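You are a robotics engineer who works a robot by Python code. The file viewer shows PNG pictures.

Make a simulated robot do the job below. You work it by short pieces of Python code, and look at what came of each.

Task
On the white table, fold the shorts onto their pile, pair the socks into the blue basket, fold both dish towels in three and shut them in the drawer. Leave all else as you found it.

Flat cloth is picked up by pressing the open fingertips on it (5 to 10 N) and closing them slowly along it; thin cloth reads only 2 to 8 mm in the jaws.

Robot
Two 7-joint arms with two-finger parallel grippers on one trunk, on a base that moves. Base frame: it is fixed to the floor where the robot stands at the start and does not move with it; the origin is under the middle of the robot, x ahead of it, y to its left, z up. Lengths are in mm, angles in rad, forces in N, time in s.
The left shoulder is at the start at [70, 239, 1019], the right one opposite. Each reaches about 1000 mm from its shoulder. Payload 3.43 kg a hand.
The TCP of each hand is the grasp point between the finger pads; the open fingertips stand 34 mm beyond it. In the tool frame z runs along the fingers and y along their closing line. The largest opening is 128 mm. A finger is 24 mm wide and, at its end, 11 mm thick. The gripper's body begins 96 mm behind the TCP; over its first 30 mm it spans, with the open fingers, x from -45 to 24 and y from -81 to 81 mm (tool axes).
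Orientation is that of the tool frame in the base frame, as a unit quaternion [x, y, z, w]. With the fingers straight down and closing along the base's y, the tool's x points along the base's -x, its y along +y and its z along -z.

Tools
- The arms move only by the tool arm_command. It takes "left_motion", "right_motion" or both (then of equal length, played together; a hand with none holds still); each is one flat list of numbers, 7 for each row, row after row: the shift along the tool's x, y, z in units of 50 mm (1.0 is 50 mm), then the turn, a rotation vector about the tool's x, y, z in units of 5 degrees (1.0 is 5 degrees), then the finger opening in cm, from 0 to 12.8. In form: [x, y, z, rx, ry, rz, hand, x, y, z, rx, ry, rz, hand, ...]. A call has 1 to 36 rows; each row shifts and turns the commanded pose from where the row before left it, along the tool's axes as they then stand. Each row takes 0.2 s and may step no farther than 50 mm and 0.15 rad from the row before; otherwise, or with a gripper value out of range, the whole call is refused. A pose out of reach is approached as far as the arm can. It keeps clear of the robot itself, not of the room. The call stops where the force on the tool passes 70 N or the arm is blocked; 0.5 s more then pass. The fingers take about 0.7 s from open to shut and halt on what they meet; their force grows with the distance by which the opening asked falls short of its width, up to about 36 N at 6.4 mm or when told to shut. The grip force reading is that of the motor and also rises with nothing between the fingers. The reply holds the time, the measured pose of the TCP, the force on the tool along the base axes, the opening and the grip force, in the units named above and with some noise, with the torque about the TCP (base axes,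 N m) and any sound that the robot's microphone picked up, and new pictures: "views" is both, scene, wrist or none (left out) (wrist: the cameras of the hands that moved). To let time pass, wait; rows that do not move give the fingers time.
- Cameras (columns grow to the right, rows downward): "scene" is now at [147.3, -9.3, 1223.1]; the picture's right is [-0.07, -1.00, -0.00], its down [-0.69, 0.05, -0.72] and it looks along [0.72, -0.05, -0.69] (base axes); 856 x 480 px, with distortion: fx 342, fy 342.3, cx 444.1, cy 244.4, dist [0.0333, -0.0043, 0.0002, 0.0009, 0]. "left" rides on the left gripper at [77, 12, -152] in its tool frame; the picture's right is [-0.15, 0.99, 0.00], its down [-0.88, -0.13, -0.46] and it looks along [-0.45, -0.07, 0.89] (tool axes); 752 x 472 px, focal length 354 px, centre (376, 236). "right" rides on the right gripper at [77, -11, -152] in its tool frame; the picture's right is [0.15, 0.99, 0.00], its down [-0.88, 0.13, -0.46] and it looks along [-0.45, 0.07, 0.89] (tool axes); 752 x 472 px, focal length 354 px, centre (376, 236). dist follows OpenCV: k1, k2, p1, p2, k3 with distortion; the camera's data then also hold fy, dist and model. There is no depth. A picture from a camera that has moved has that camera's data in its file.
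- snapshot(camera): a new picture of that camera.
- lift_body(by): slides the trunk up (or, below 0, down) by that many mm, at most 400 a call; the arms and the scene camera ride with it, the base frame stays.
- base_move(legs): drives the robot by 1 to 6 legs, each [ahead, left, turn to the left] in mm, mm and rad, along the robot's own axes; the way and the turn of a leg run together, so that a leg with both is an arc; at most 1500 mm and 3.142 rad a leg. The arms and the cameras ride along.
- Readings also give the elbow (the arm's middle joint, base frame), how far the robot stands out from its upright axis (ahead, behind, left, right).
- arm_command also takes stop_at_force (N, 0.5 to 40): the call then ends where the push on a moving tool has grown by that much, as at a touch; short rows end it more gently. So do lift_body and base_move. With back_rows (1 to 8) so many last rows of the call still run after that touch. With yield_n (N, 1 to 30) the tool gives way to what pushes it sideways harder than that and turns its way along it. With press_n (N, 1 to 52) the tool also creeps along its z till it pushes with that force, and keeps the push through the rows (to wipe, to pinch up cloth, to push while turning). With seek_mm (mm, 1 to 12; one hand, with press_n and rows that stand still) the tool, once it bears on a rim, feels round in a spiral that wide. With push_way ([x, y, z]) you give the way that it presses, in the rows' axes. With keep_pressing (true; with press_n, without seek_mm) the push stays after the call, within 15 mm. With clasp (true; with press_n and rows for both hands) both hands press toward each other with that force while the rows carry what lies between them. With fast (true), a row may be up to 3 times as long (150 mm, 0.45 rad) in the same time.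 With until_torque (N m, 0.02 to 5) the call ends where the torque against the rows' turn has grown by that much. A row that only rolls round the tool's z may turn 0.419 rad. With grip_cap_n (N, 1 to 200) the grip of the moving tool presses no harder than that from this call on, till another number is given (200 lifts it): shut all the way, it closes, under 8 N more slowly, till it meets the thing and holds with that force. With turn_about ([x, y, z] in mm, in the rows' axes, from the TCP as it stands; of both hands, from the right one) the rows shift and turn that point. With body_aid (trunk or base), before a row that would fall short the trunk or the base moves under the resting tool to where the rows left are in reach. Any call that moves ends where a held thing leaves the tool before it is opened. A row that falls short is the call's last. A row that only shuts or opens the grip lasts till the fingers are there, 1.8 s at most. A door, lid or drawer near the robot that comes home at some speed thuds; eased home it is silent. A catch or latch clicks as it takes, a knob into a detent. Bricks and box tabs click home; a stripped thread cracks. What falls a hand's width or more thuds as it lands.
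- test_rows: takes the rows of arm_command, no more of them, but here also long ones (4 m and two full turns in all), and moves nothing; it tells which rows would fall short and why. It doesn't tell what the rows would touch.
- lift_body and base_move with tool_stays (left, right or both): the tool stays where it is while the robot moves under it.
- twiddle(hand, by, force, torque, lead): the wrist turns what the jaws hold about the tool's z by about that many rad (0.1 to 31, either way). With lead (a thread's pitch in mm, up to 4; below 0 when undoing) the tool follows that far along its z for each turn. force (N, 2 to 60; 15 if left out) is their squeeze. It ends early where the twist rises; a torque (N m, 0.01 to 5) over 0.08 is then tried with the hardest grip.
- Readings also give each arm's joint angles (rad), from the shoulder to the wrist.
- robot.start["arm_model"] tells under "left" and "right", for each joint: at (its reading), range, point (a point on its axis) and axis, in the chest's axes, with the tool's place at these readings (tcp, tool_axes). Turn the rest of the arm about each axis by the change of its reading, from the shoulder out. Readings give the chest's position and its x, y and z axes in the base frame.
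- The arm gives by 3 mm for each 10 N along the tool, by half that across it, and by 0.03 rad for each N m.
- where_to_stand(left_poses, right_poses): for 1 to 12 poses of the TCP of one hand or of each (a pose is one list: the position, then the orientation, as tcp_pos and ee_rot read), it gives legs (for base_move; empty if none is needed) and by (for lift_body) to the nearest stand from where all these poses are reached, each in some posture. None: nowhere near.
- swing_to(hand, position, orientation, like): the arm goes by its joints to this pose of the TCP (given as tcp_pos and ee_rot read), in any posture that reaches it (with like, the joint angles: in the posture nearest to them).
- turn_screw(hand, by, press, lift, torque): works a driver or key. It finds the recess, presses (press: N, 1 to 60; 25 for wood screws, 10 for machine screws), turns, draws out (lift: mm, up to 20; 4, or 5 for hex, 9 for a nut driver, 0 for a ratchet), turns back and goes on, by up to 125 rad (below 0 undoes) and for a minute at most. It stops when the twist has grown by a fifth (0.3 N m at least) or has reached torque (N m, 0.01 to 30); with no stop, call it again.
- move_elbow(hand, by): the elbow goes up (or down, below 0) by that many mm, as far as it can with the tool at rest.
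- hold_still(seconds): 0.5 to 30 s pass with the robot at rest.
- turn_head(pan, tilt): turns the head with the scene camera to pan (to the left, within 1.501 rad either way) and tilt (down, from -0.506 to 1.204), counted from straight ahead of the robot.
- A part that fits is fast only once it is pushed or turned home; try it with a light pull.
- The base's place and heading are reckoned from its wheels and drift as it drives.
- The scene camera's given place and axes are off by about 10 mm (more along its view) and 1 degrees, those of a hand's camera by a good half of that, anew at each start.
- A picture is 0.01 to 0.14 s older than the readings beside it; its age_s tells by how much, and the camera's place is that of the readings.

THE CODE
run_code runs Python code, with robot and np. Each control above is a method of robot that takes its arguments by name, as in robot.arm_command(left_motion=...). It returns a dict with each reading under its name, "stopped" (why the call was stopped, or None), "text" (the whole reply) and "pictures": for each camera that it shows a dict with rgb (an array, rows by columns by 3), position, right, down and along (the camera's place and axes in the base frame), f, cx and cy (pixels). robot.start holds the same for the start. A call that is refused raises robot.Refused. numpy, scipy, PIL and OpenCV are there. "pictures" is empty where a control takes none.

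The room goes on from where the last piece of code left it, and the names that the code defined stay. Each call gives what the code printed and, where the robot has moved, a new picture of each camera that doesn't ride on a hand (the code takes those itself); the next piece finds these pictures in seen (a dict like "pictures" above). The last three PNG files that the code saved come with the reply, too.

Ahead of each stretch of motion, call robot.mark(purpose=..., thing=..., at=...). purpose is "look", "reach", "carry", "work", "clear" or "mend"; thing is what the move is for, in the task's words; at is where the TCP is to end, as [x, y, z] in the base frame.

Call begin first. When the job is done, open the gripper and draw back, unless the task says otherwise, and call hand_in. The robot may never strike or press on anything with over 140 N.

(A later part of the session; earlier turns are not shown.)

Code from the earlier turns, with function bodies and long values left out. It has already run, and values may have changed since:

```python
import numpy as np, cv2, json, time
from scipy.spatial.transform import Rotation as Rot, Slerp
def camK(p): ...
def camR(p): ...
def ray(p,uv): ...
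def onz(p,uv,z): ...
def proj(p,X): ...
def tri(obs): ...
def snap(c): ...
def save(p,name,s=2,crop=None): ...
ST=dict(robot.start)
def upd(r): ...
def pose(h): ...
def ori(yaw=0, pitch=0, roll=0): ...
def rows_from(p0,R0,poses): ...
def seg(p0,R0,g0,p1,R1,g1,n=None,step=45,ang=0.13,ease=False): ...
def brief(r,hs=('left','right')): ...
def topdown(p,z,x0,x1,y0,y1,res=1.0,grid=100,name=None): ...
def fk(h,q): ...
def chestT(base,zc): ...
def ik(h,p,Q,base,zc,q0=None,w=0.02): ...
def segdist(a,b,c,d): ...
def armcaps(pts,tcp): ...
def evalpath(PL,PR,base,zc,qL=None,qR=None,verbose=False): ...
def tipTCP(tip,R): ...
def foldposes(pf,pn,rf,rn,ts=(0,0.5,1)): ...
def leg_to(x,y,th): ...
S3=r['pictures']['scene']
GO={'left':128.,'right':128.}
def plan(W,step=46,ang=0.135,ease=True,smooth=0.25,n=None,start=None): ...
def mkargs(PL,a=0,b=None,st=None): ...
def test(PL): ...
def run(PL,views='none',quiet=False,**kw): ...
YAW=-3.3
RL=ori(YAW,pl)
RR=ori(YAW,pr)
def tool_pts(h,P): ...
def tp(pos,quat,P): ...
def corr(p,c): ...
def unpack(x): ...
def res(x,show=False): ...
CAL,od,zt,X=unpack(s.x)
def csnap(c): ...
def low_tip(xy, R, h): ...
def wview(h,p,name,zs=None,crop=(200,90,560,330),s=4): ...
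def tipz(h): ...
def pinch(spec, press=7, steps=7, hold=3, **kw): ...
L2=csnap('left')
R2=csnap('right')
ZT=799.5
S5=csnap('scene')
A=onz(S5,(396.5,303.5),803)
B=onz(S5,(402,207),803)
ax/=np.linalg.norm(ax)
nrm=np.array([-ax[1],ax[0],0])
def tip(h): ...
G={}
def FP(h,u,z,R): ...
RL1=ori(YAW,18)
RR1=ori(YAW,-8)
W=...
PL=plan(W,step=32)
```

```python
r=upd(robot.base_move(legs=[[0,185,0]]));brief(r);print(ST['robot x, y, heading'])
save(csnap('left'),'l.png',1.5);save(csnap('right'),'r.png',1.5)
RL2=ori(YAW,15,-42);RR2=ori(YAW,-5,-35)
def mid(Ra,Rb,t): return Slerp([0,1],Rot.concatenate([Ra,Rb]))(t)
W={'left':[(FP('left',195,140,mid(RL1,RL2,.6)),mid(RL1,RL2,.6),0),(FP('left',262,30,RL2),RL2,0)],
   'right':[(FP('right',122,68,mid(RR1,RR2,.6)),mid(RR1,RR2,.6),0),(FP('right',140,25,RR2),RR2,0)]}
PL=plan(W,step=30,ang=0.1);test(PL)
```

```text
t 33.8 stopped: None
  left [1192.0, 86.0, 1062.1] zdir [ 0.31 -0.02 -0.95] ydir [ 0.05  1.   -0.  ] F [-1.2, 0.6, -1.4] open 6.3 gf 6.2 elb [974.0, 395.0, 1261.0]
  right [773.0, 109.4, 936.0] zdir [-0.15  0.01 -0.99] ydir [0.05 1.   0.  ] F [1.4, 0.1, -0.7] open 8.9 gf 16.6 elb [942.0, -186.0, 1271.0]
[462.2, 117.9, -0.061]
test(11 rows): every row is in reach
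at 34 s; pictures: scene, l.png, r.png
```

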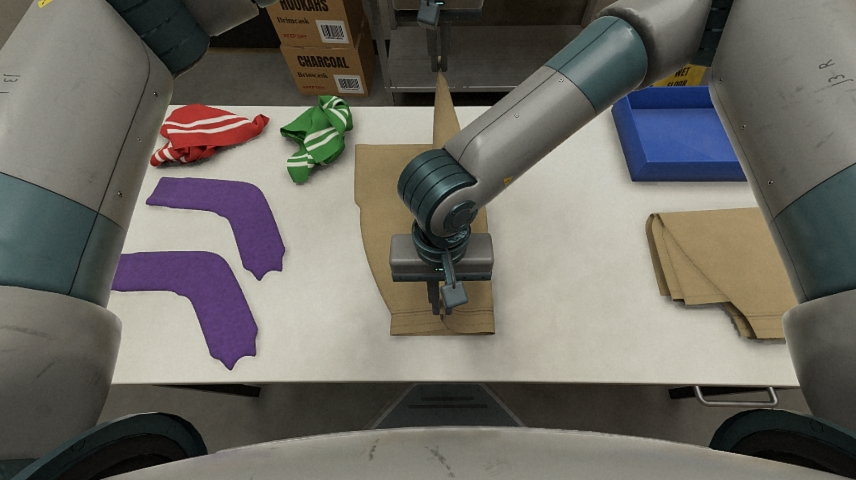

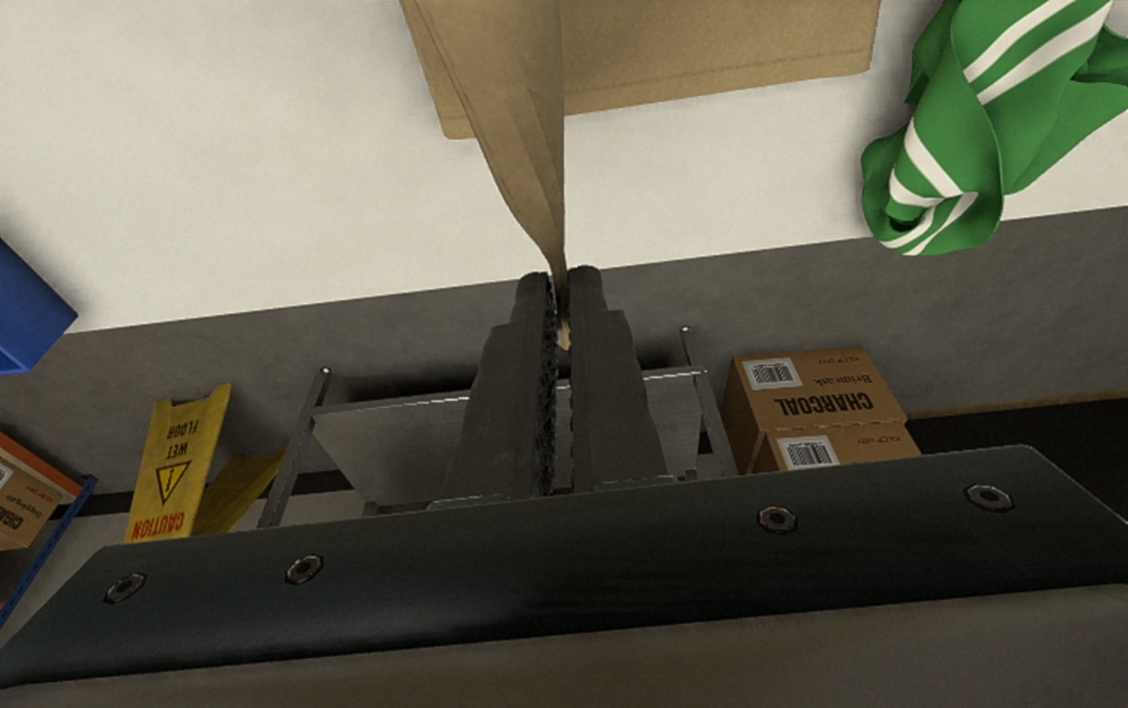

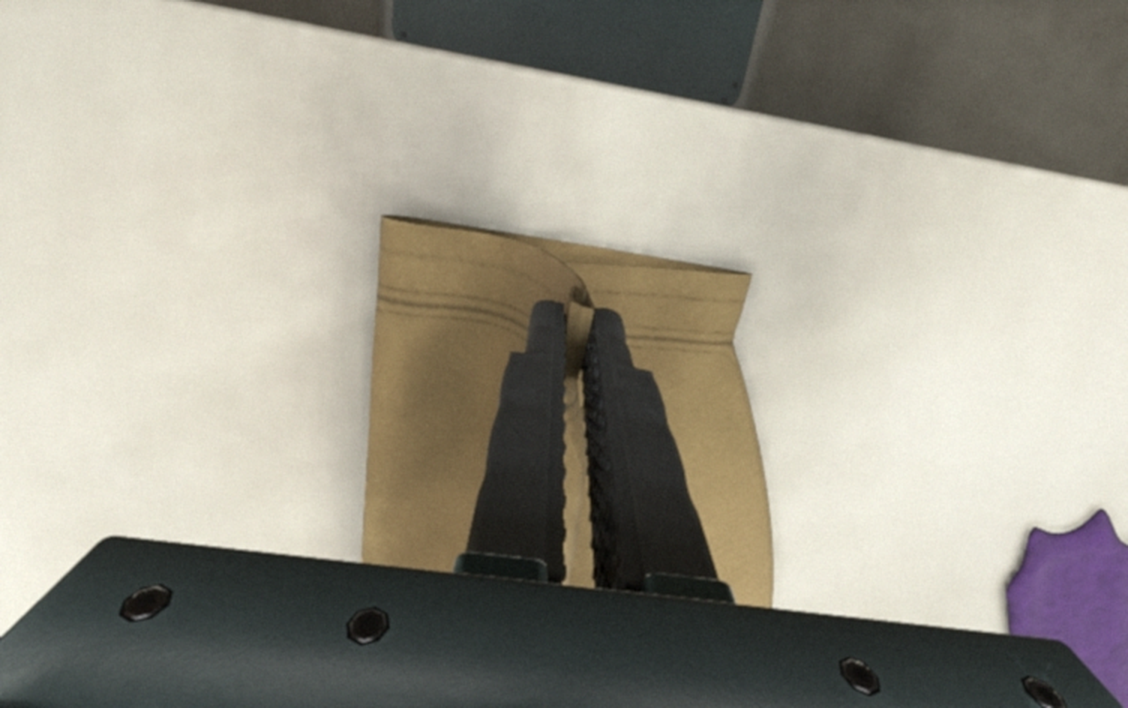

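```python
S6=csnap('scene')
print('wl',onz(S6,(391,334.5),803),'fold near',onz(S6,(494.5,333.5),806),'hem l',onz(S6,(355.5,144.5),805))
for nm,q in (('wl',onz(S6,(391,334.5),803)),('hem',onz(S6,(355.5,144.5),805)),('fold',onz(S6,(494.5,333.5),806))): print(nm,(q-A)@ax,(q-A)@nrm)
RL2=ori(YAW,15,-36);RR2=ori(YAW,-5,-35)
W={'left':[(FP('left',195,130,mid(RL1,RL2,.6)),mid(RL1,RL2,.6),0),(FP('left',262,28,RL2),RL2,0)],
   'right':[(FP('right',128,65,mid(RR1,RR2,.6)),mid(RR1,RR2,.6),0),(FP('right',143,24,RR2),RR2,0)]}
PL=plan(W,step=30,ang=0.1)
if test(PL):
    r=run(PL)
    save(csnap('left'),'l.png',1.5);save(csnap('right'),'r.png',1.5)
    S7=csnap('scene');topdown(S7,806,680,1300,-150,450,0.6,grid=50,name='td.png');
```

```text
wl [753.22378818 206.61688819 803.        ] fold near [740.47372724  12.42869219 806.        ] hem l [1234.98143398  295.57625941  805.        ]
wl -59.53047497767211 202.37581729423755
hem 415.539225512925 322.01267902488524
fold -59.815137936882 7.769706167393621
test(11 rows): every row is in reach
t 36.9 stopped: None
  left [1203.4, 257.3, 854.4] zdir [ 0.18 -0.6  -0.78] ydir [ 0.2   0.8  -0.57] F [1.4, 1.4, -1.1] open 5.9 gf 4.7 elb [872.0, 572.0, 1095.0]
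  right [772.1, 165.1, 851.7] zdir [-0.1  -0.57 -0.82] ydir [-0.    0.82 -0.57] F [-0.8, -2.0, -0.4] open 8.5 gf 16.1 elb [914.0, 12.0, 1182.0]
at 38 s; pictures: scene, l.png, r.png, td.png
```

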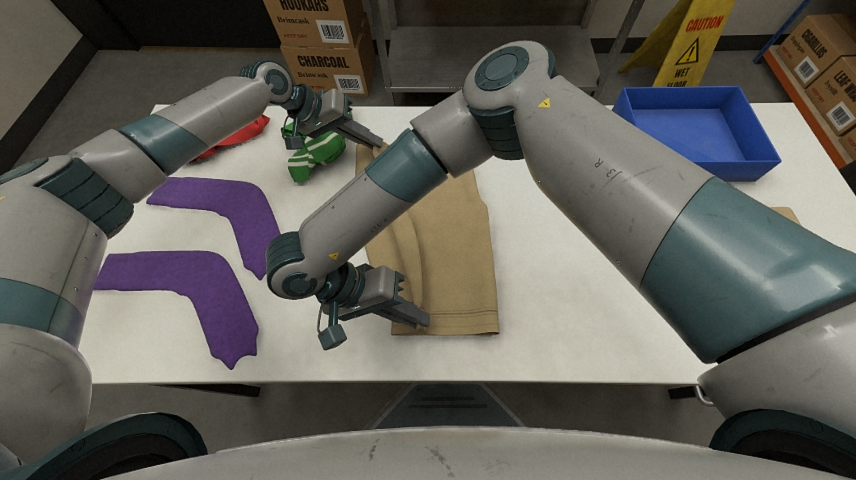

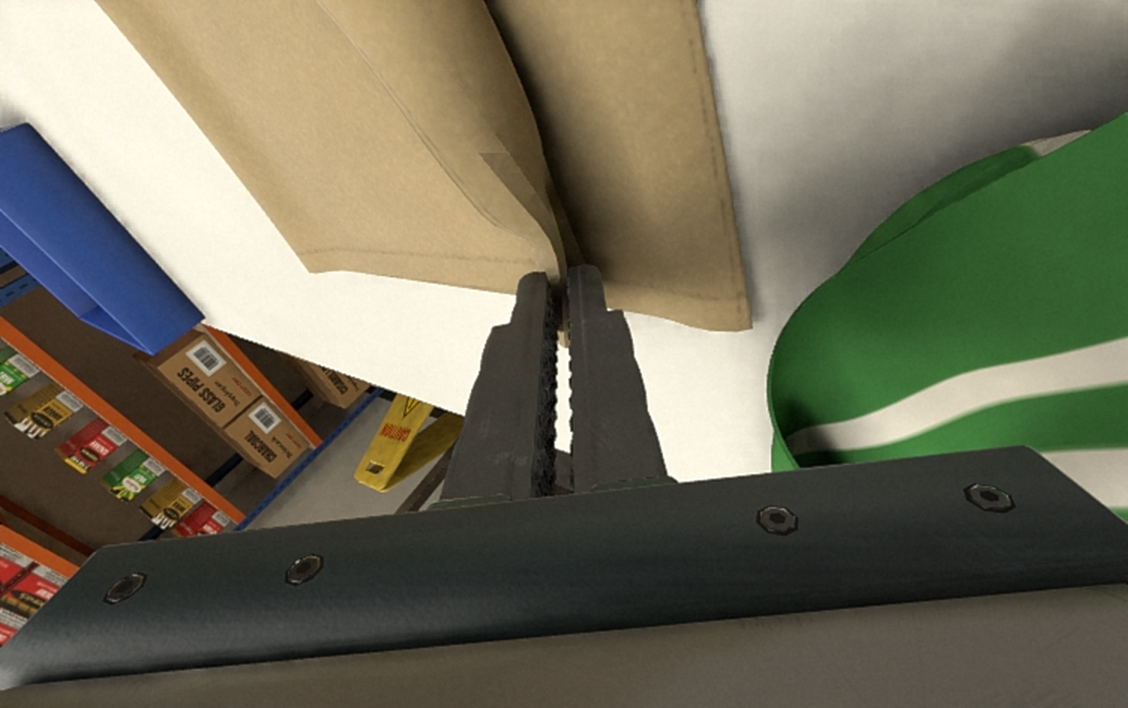

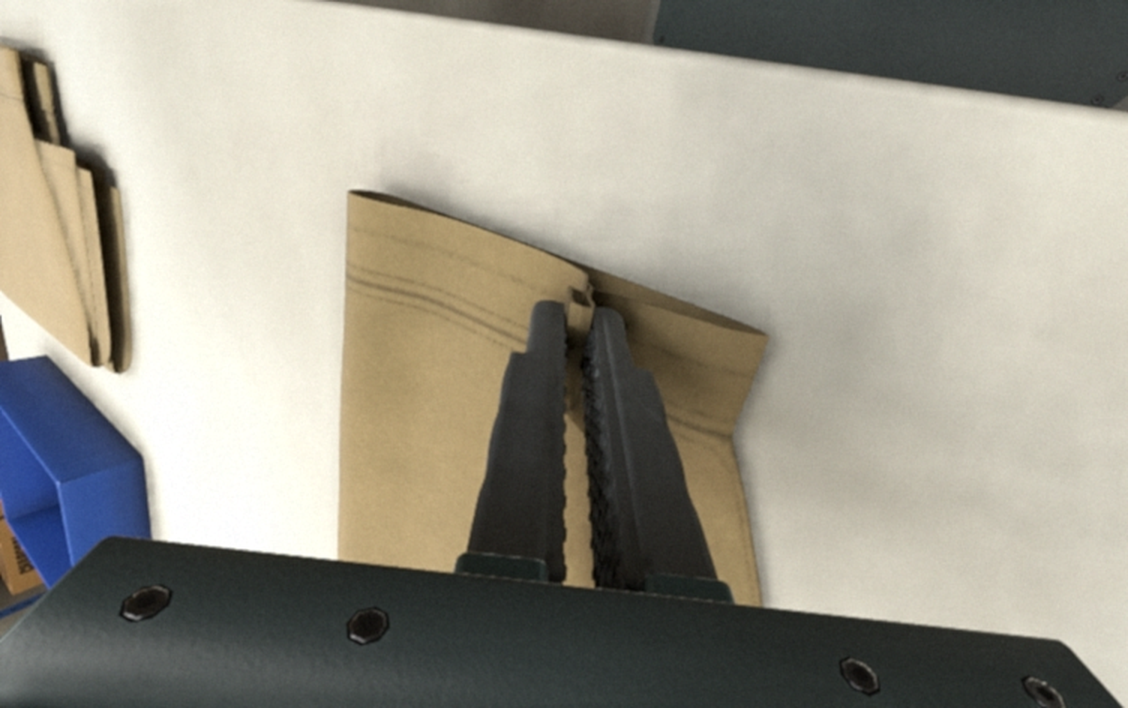

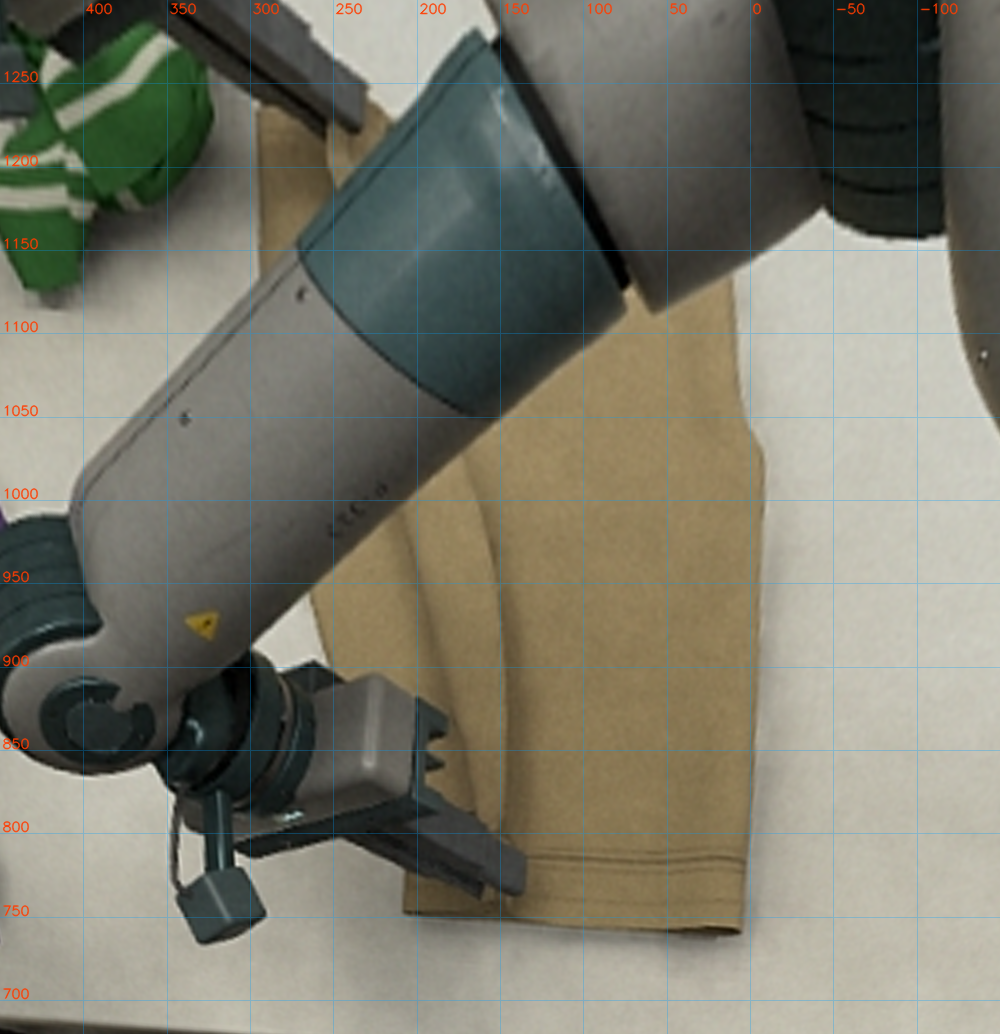

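```python
RLa=ori(YAW,12,-15);RRa=ori(YAW,-4,-15);RLb=ori(YAW,10,0);RRb=ori(YAW,-3,0)
W={'left':[(FP('left',272,14,RLa),RLa,0),(FP('left',274,10,RLb),RLb,26),(FP('left',276,9,RLb),RLb,26),(FP('left',332,8,RLb),RLb,26),(FP('left',340,60,RLb),RLb,26)],
   'right':[(FP('right',151,14,RRa),RRa,0),(FP('right',153,9,RRb),RRb,26),(FP('right',155,8,RRb),RRb,26),(FP('right',213,7,RRb),RRb,26),(FP('right',215,60,RRb),RRb,26)]}
PL={h:[] for h in W}
st={h:(*pose(h),0) for h in W}
for k,n in enumerate((3,3,2,5,2)):
    for h in W:
        PL[h]+=seg(*st[h],*W[h][k],n=n);st[h]=W[h][k]
if test(PL):
    robot.mark(purpose='work',thing='shorts',at=list(W['left'][-1][0]))
    r=run(PL)
    save(csnap('left'),'l.png',1.5);save(csnap('right'),'r.png',1.5)
    S7=csnap('scene');topdown(S7,806,680,1300,-150,450,0.6,grid=50,name='td.png');
```

```text
test(15 rows): every row is in reach
t 41.5 stopped: None
  left [1209.1, 315.1, 892.4] zdir [ 0.17 -0.01 -0.98] ydir [ 0.06  1.   -0.  ] F [0.1, 0.6, -0.9] open 26.3 gf 0.0 elb [919.0, 545.0, 1175.0]
  right [775.4, 217.6, 892.7] zdir [-0.06  0.   -1.  ] ydir [ 0.06  1.   -0.  ] F [1.0, 0.1, -0.1] open 25.9 gf 0.0 elb [938.0, -77.0, 1201.0]
at 42 s; pictures: scene, l.png, r.png, td.png
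```

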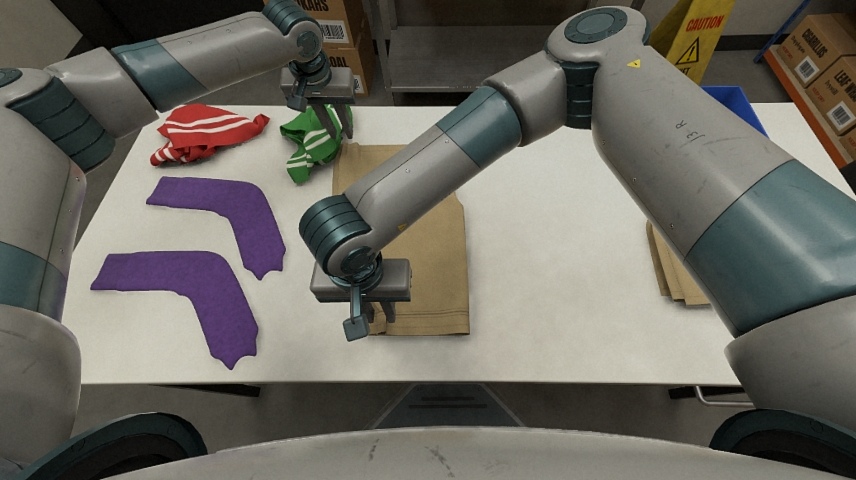

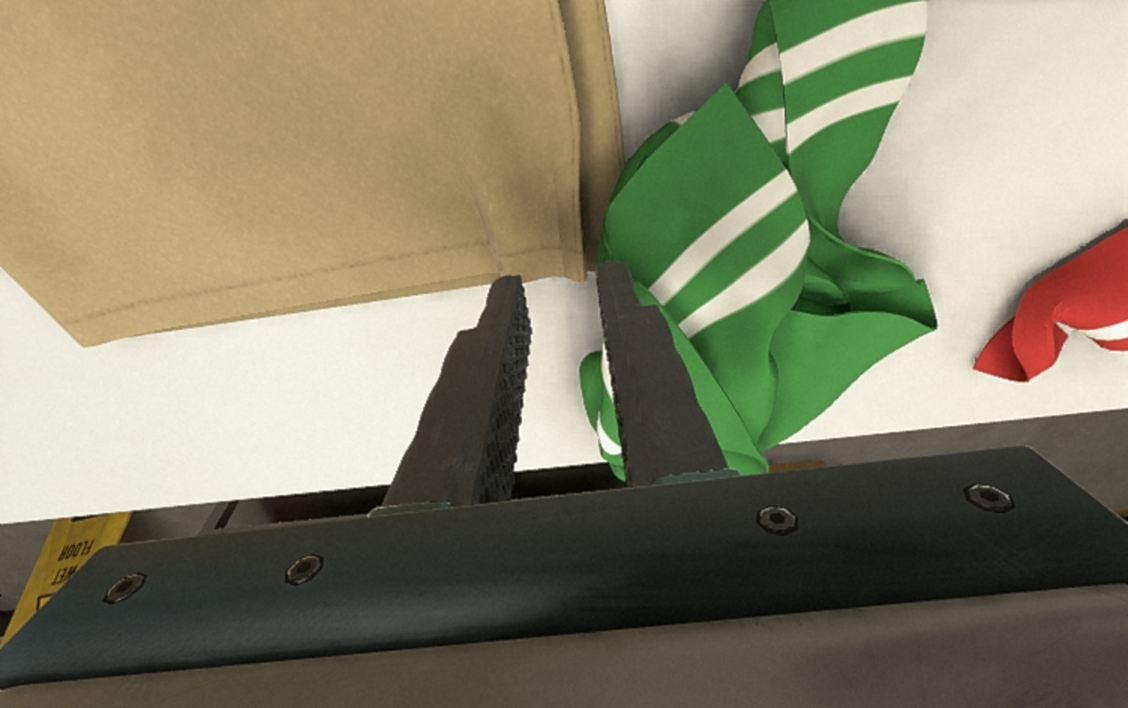

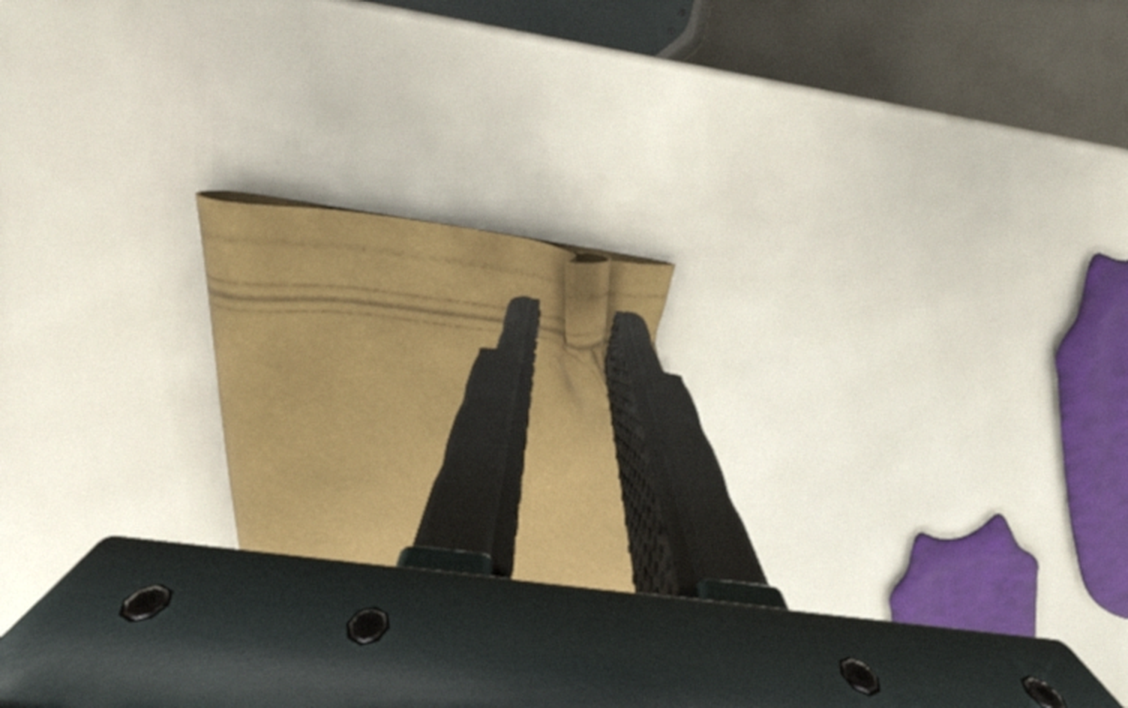

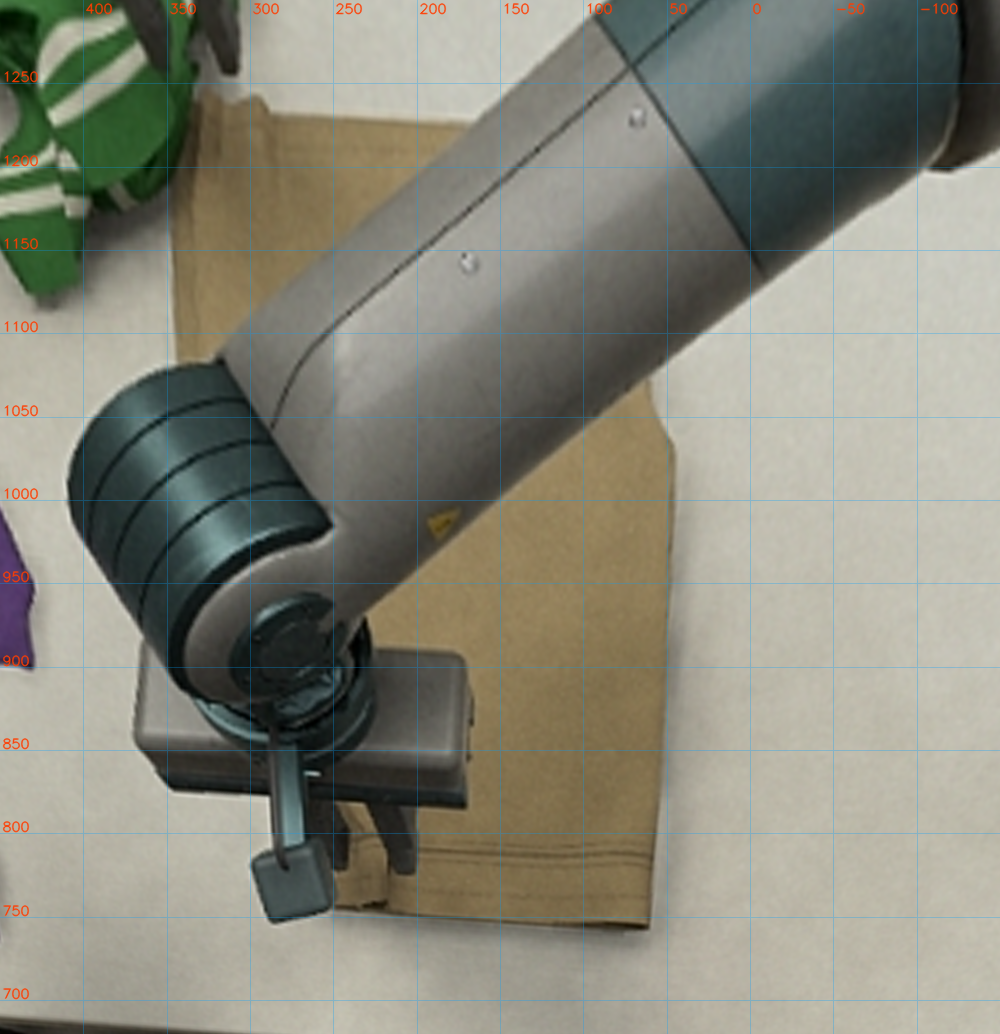

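```python
RL=ori(YAW-90,0);RR=ori(YAW+90,0)
W={'left':[(tipTCP([1030,350,ZT+130],RL),RL,60)],'right':[(tipTCP([1005,40,ZT+130],RR),RR,60)]}
PL=plan(W,ang=0.145)
if test(PL):
    robot.mark(purpose='reach',thing='shorts',at=[1020,310,836])
    r=run(PL)
    L3=csnap('left');R3=csnap('right');save(L3,'l.png',1.5);save(R3,'r.png',1.5)
    S7=csnap('scene');topdown(S7,806,680,1300,-100,500,0.6,grid=50,name='td.png');print(ST['left_joint angles'],ST['right_joint angles'])
```

```text
test(12 rows): right hand would fall short: row 11, 12 (row 11: joint 7 at its end (1 is at the shoulder); short by 17.0 mm and 0.087 rad; another posture of the arm reaches the last pose; with body_aid the robot looks for a place from which the rows are in reach)
at 42 s; pictures: scene
```

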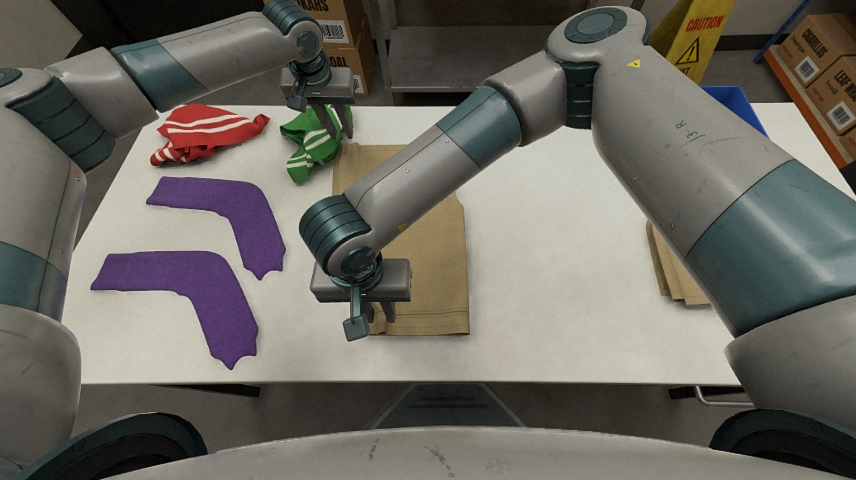

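```python
print(ST['left_joint angles'],ST['right_joint angles'])
for yl,yr in ((-90,-90),(90,-90)):
    RL=ori(YAW+yl,0);RR=ori(YAW+yr,0)
    W={'left':[(tipTCP([1030,350,ZT+130],RL),RL,60),(tipTCP([1020,310,ZT],RL),RL,60),(tipTCP([1020,310,ZT+340],RL),RL,60)],'right':[(tipTCP([1005,60,ZT+130],RR),RR,60),(tipTCP([1005,75,ZT],RR),RR,60),(tipTCP([1005,75,ZT+340],RR),RR,60)]}
    PL=plan(W,ang=0.145);test(PL)
    evalpath([(a,b) for a,b,c in PL['left'][::5]],[(a,b) for a,b,c in PL['right'][::5]],ST['robot x, y, heading'],1266,verbose=True)
```

```text
[1.316, 0.606, -1.51, 1.388, 1.248, -1.326, 0.815] [1.436, -0.106, -1.873, 2.065, -1.787, 1.354, -0.935]
test(23 rows): every row is in reach
0 0 266 [ 1.32  0.6  -1.52  1.38  1.27 -1.33  0.73] [ 916.  549. 1176.] [ 1.44 -0.06 -1.87  2.05 -1.77  1.35 -0.91] [ 938.  -91. 1204.]
0 0 290 [ 1.37  0.75 -1.55  1.67  1.36 -1.39  0.16] [ 888.  602. 1200.] [ 1.5   0.17 -1.79  2.01 -1.71  1.37 -0.52] [ 937. -192. 1230.]
0 0 281 [ 1.43  0.85 -1.58  1.91  1.44 -1.48 -0.41] [ 865.  637. 1223.] [ 1.54  0.33 -1.74  1.85 -1.64  1.4  -0.15] [ 923. -256. 1252.]
0 0 235 [ 1.32  0.77 -1.63  1.91  1.32 -1.41 -0.4 ] [ 878.  611. 1184.] [ 1.44  0.29 -1.8   1.74 -1.74  1.33 -0.1 ] [ 923. -242. 1208.]
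0 0 235 [ 1.66  0.79 -1.47  1.96  1.69 -1.7  -0.38] [ 883.  616. 1298.] [ 1.74  0.32 -1.59  1.79 -1.4   1.57 -0.11] [ 918. -252. 1340.]
test(23 rows): every row is in reach
0 0 265 [ 1.31  0.6  -1.51  1.38  1.25 -1.34  0.89] [ 916.  547. 1174.] [ 1.44 -0.06 -1.87  2.05 -1.77  1.35 -0.91] [ 938.  -91. 1204.]
0 0 278 [ 1.3   0.72 -1.45  1.67  1.27 -1.52  1.72] [ 891.  591. 1179.] [ 1.5   0.17 -1.79  2.01 -1.71  1.37 -0.52] [ 937. -192. 1230.]
0 0 279 [ 1.28  0.84 -1.38  1.91  1.37 -1.62  2.52] [ 861.  632. 1185.] [ 1.55  0.33 -1.75  1.85 -1.64  1.4  -0.15] [ 923. -256. 1252.]
0 0 235 [ 1.17  0.77 -1.42  1.91  1.26 -1.54  2.7 ] [ 866.  610. 1142.] [ 1.44  0.29 -1.8   1.74 -1.74  1.33 -0.1 ] [ 923. -242. 1208.]
0 0 235 [ 1.51  0.77 -1.27  1.96  1.63 -1.83  2.77] [ 890.  609. 1256.] [ 1.74  0.32 -1.59  1.79 -1.4   1.57 -0.11] [ 918. -252. 1340.]
at 42 s; pictures: scene
```

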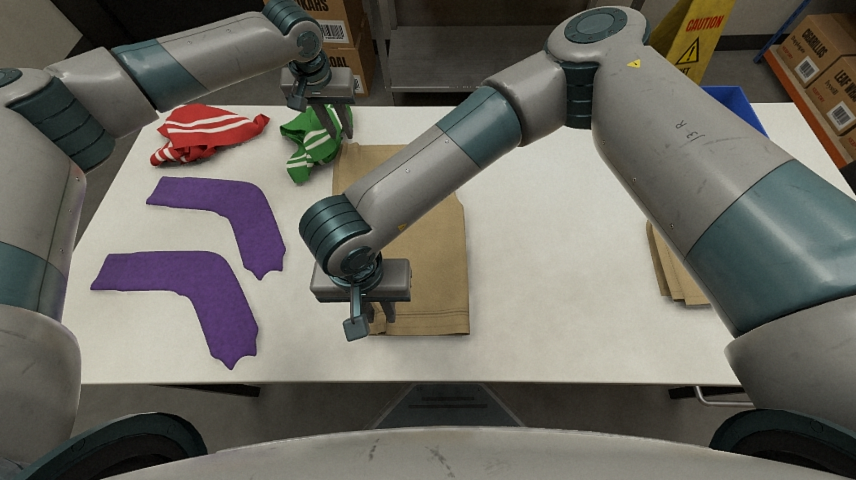

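```python
RL=ori(YAW-90,0);RR=ori(YAW-90,0)
W={'left':[(tipTCP([1025,335,ZT+100],RL),RL,60)],'right':[(tipTCP([1005,55,ZT+100],RR),RR,60)]}
PL=plan(W,ang=0.145)
if test(PL):
    robot.mark(purpose='reach',thing='shorts',at=[1020,310,836])
    r=run(PL)
    L3=csnap('left');R3=csnap('right');save(L3,'l.png',1.5);save(R3,'r.png',1.5)
    S7=csnap('scene');topdown(S7,806,680,1300,-100,500,0.6,grid=50,name='td.png')
```

```text
test(12 rows): every row is in reach
t 44.6 stopped: None
  left [1024.6, 334.5, 934.4] zdir [-0.  0. -1.] ydir [ 1.   -0.06 -0.  ] F [0.7, 0.5, -0.3] open 58.8 gf 0.0 elb [867.0, 633.0, 1216.0]
  right [1005.1, 55.2, 934.7] zdir [ 0.01  0.   -1.  ] ydir [ 1.   -0.06  0.01] F [-0.2, 0.2, 0.2] open 58.8 gf 0.1 elb [921.0, -270.0, 1235.0]
at 45 s; pictures: scene, l.png, r.png, td.png
```

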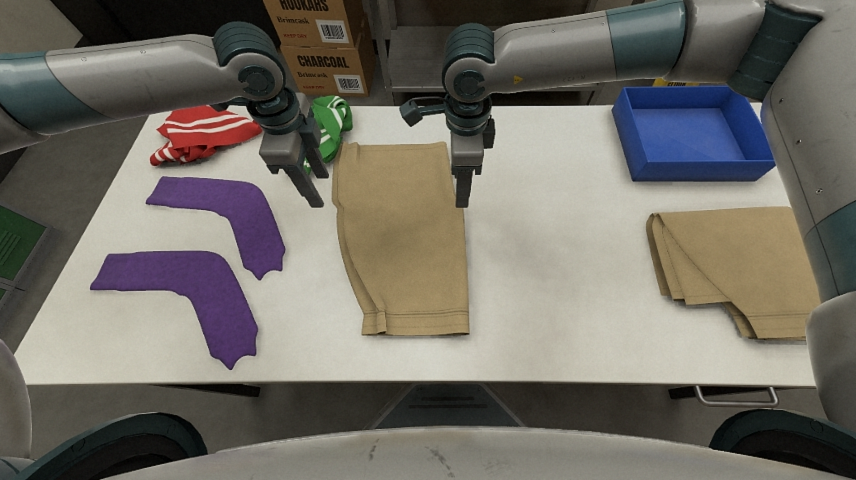

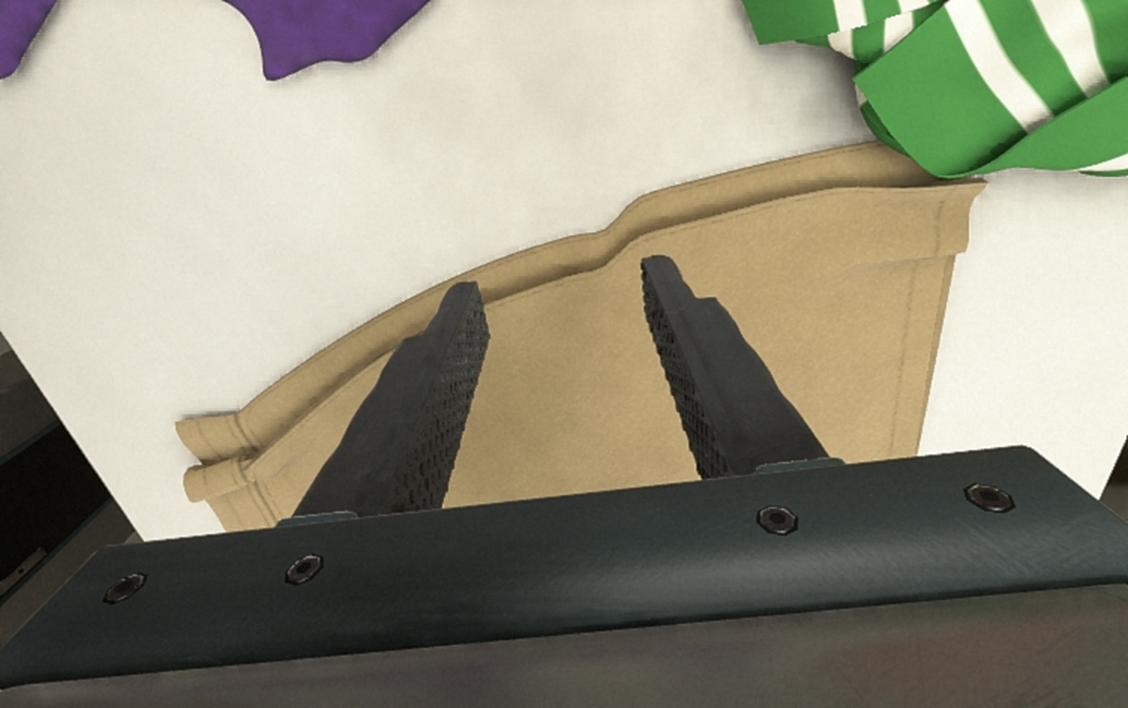

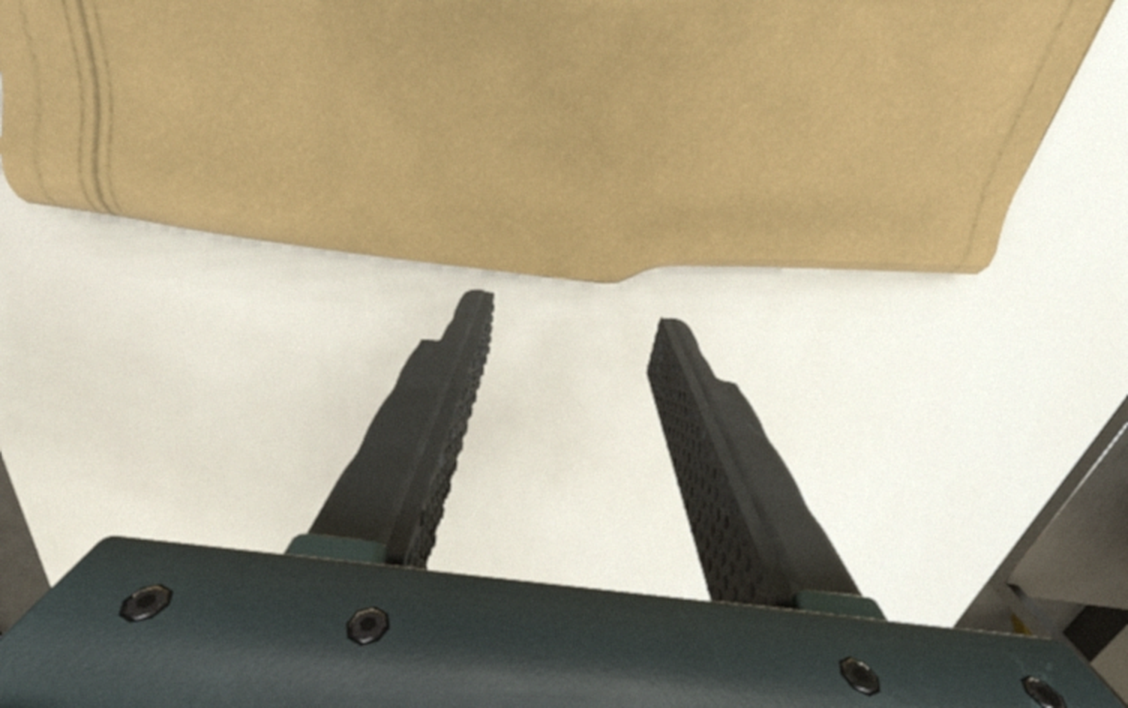

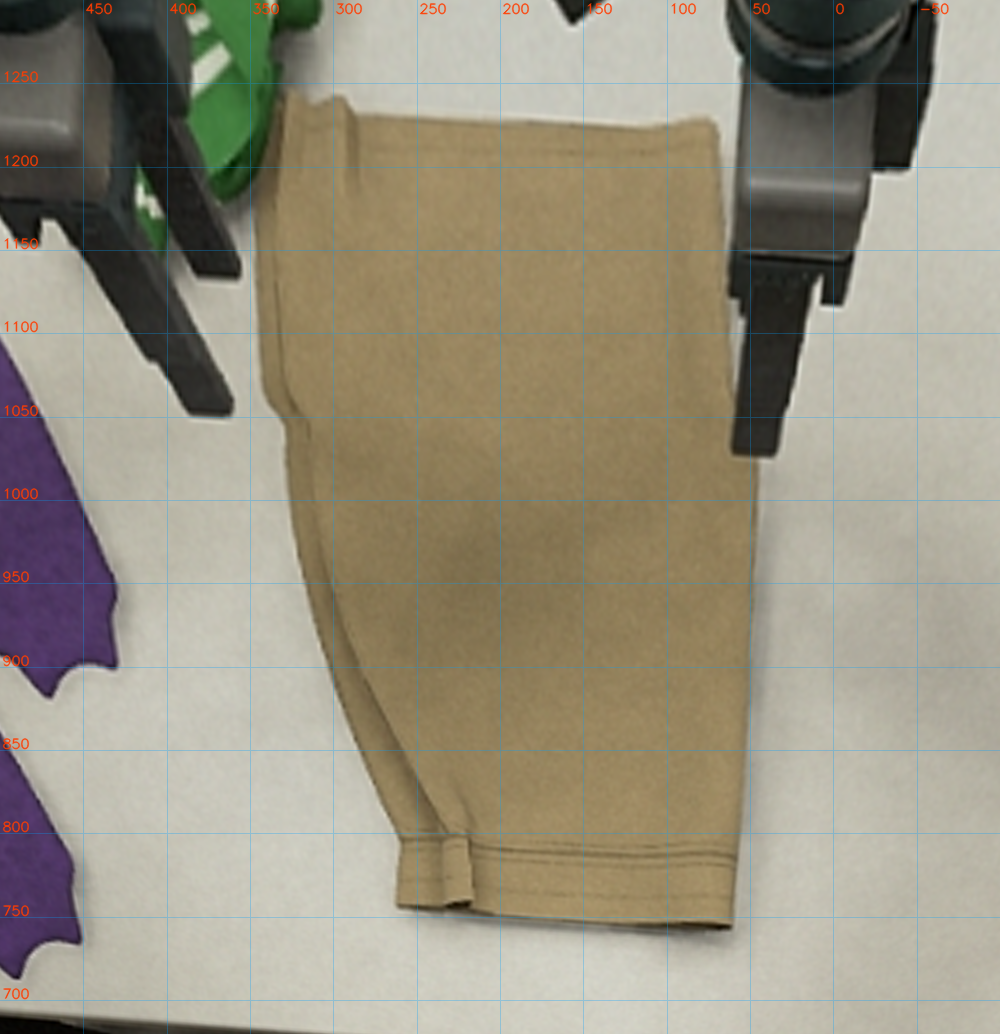

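```python
S3c=corr(S3,CAL['scene'])
print('pile',onz(S3c,np.array([(1511,662),(1390,414),(1135,427),(1293,670),(1164,605)])/2,820).round())
W={'left':[(low_tip((1015,296),RL,14),RL,64)],'right':[(low_tip((1001,69),RR,14),RR,64)]}
PL=plan(W,step=35)
for h in PL:
    p,R,g=PL[h][-1];PL[h]+=[]
r=run(PL)
def pressdown(hs,d=8,press=8,n=5):
    PL={}
    for h in hs:
        p,R=pose(h)
        PL[h]=[(p+[0,0,-d*t],R,GO[h]) for t in [0.6]+[1]*(n-1)]
    r=run(PL,press_n=press);print([round(tipz(h),1) for h in hs]);return r
r=pressdown(['left','right'])
wview('left',csnap('left'),'l.png',s=3);wview('right',csnap('right'),'r.png',s=3)
```

```text
pile [[ 696. -646.  820.]
 [ 964. -651.  820.]
 [ 970. -375.  820.]
 [ 702. -453.  820.]
 [ 769. -354.  820.]]
t 46.3 stopped: None
  left [1014.8, 295.8, 847.7] zdir [ 0.    0.01 -1.  ] ydir [ 1.   -0.06  0.  ] F [0.4, -0.1, -0.4] open 65.1 gf 0.0 elb [885.0, 597.0, 1168.0]
  right [1000.8, 69.1, 847.2] zdir [-0. -0. -1.] ydir [ 1.   -0.06 -0.  ] F [0.1, 0.6, -0.1] open 62.2 gf 0.0 elb [920.0, -247.0, 1179.0]
t 48.1 stopped: None
  left [1015.8, 296.2, 837.9] zdir [ 0.  0. -1.] ydir [ 1.   -0.06  0.  ] F [-0.1, 0.1, 9.7] open 62.2 gf 0.9 elb [884.0, 596.1, 1162.0]
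  right [1001.2, 69.9, 840.0] zdir [ 0. -0. -1.] ydir [ 1.   -0.05  0.  ] F [0.9, 2.2, 8.6] open 64.4 gf 0.0 elb [919.0, -245.0, 1174.0]
[np.float64(803.9), np.float64(806.0)]
at 48 s; pictures: scene, l.png, r.png
```

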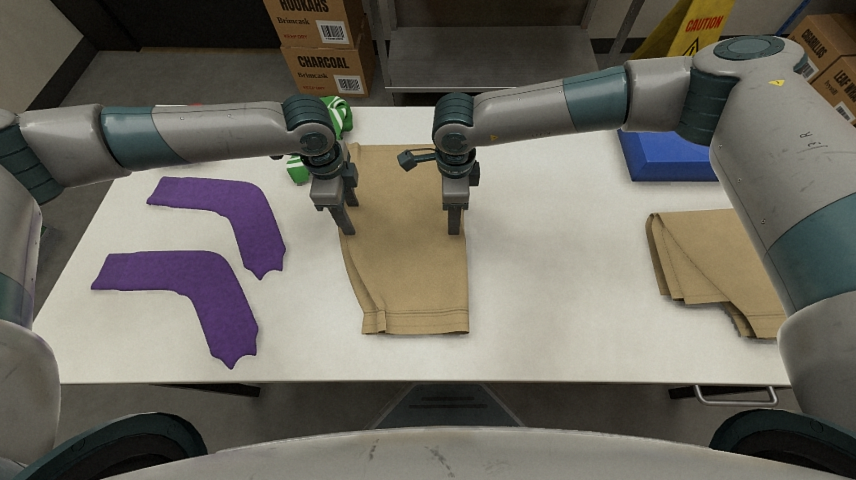

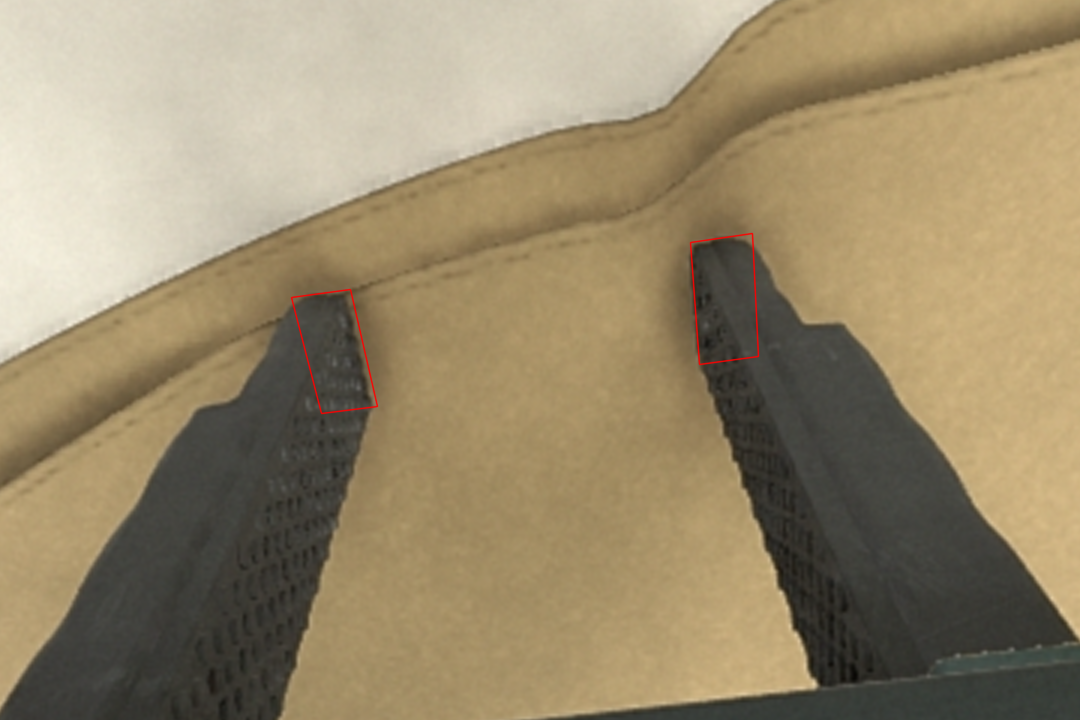

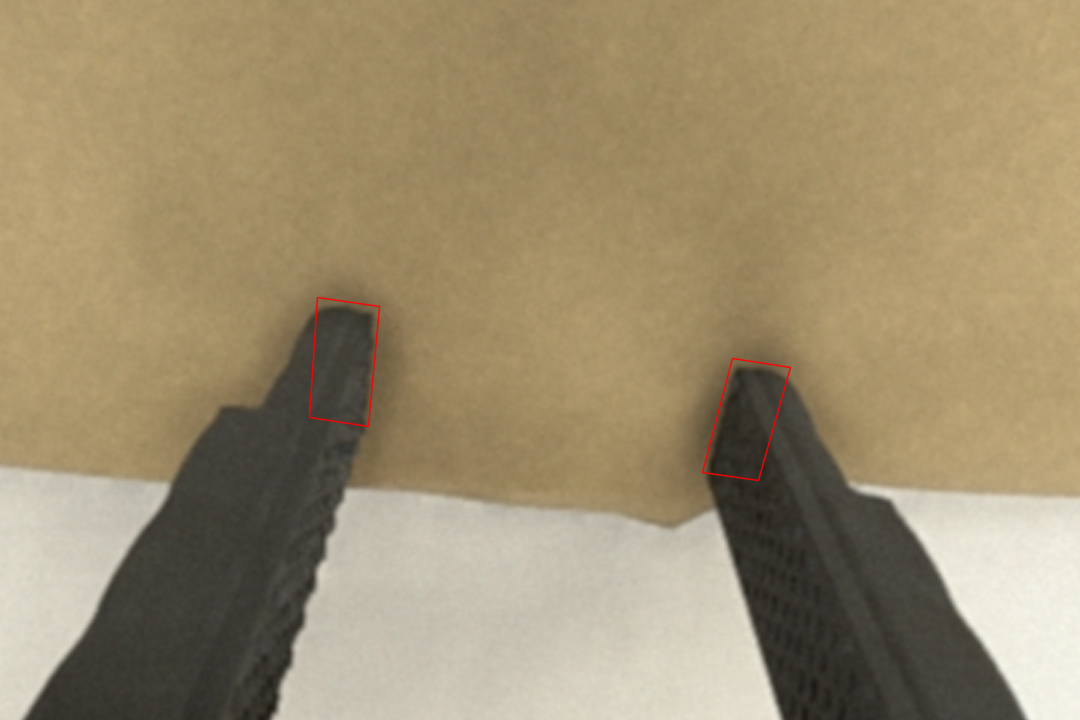

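```python
r=pinch({'left':0,'right':0},press=8,steps=7,hold=2)
save(csnap('left'),'l.png',1.5);save(csnap('right'),'r.png',1.5)
```

```text
t 55.0 stopped: None
  left [1016.1, 295.2, 838.3] zdir [ 0.01 -0.   -1.  ] ydir [ 1.   -0.06  0.01] F [0.2, 0.0, 8.0] open 7.0 gf 18.2 elb [883.0, 596.0, 1162.0]
  right [1001.4, 69.8, 840.1] zdir [ 0.  0. -1.] ydir [ 1.   -0.06  0.  ] F [0.3, 2.4, 7.7] open 8.5 gf 34.1 elb [919.0, -245.0, 1173.0]
at 55 s; pictures: scene, l.png, r.png
```

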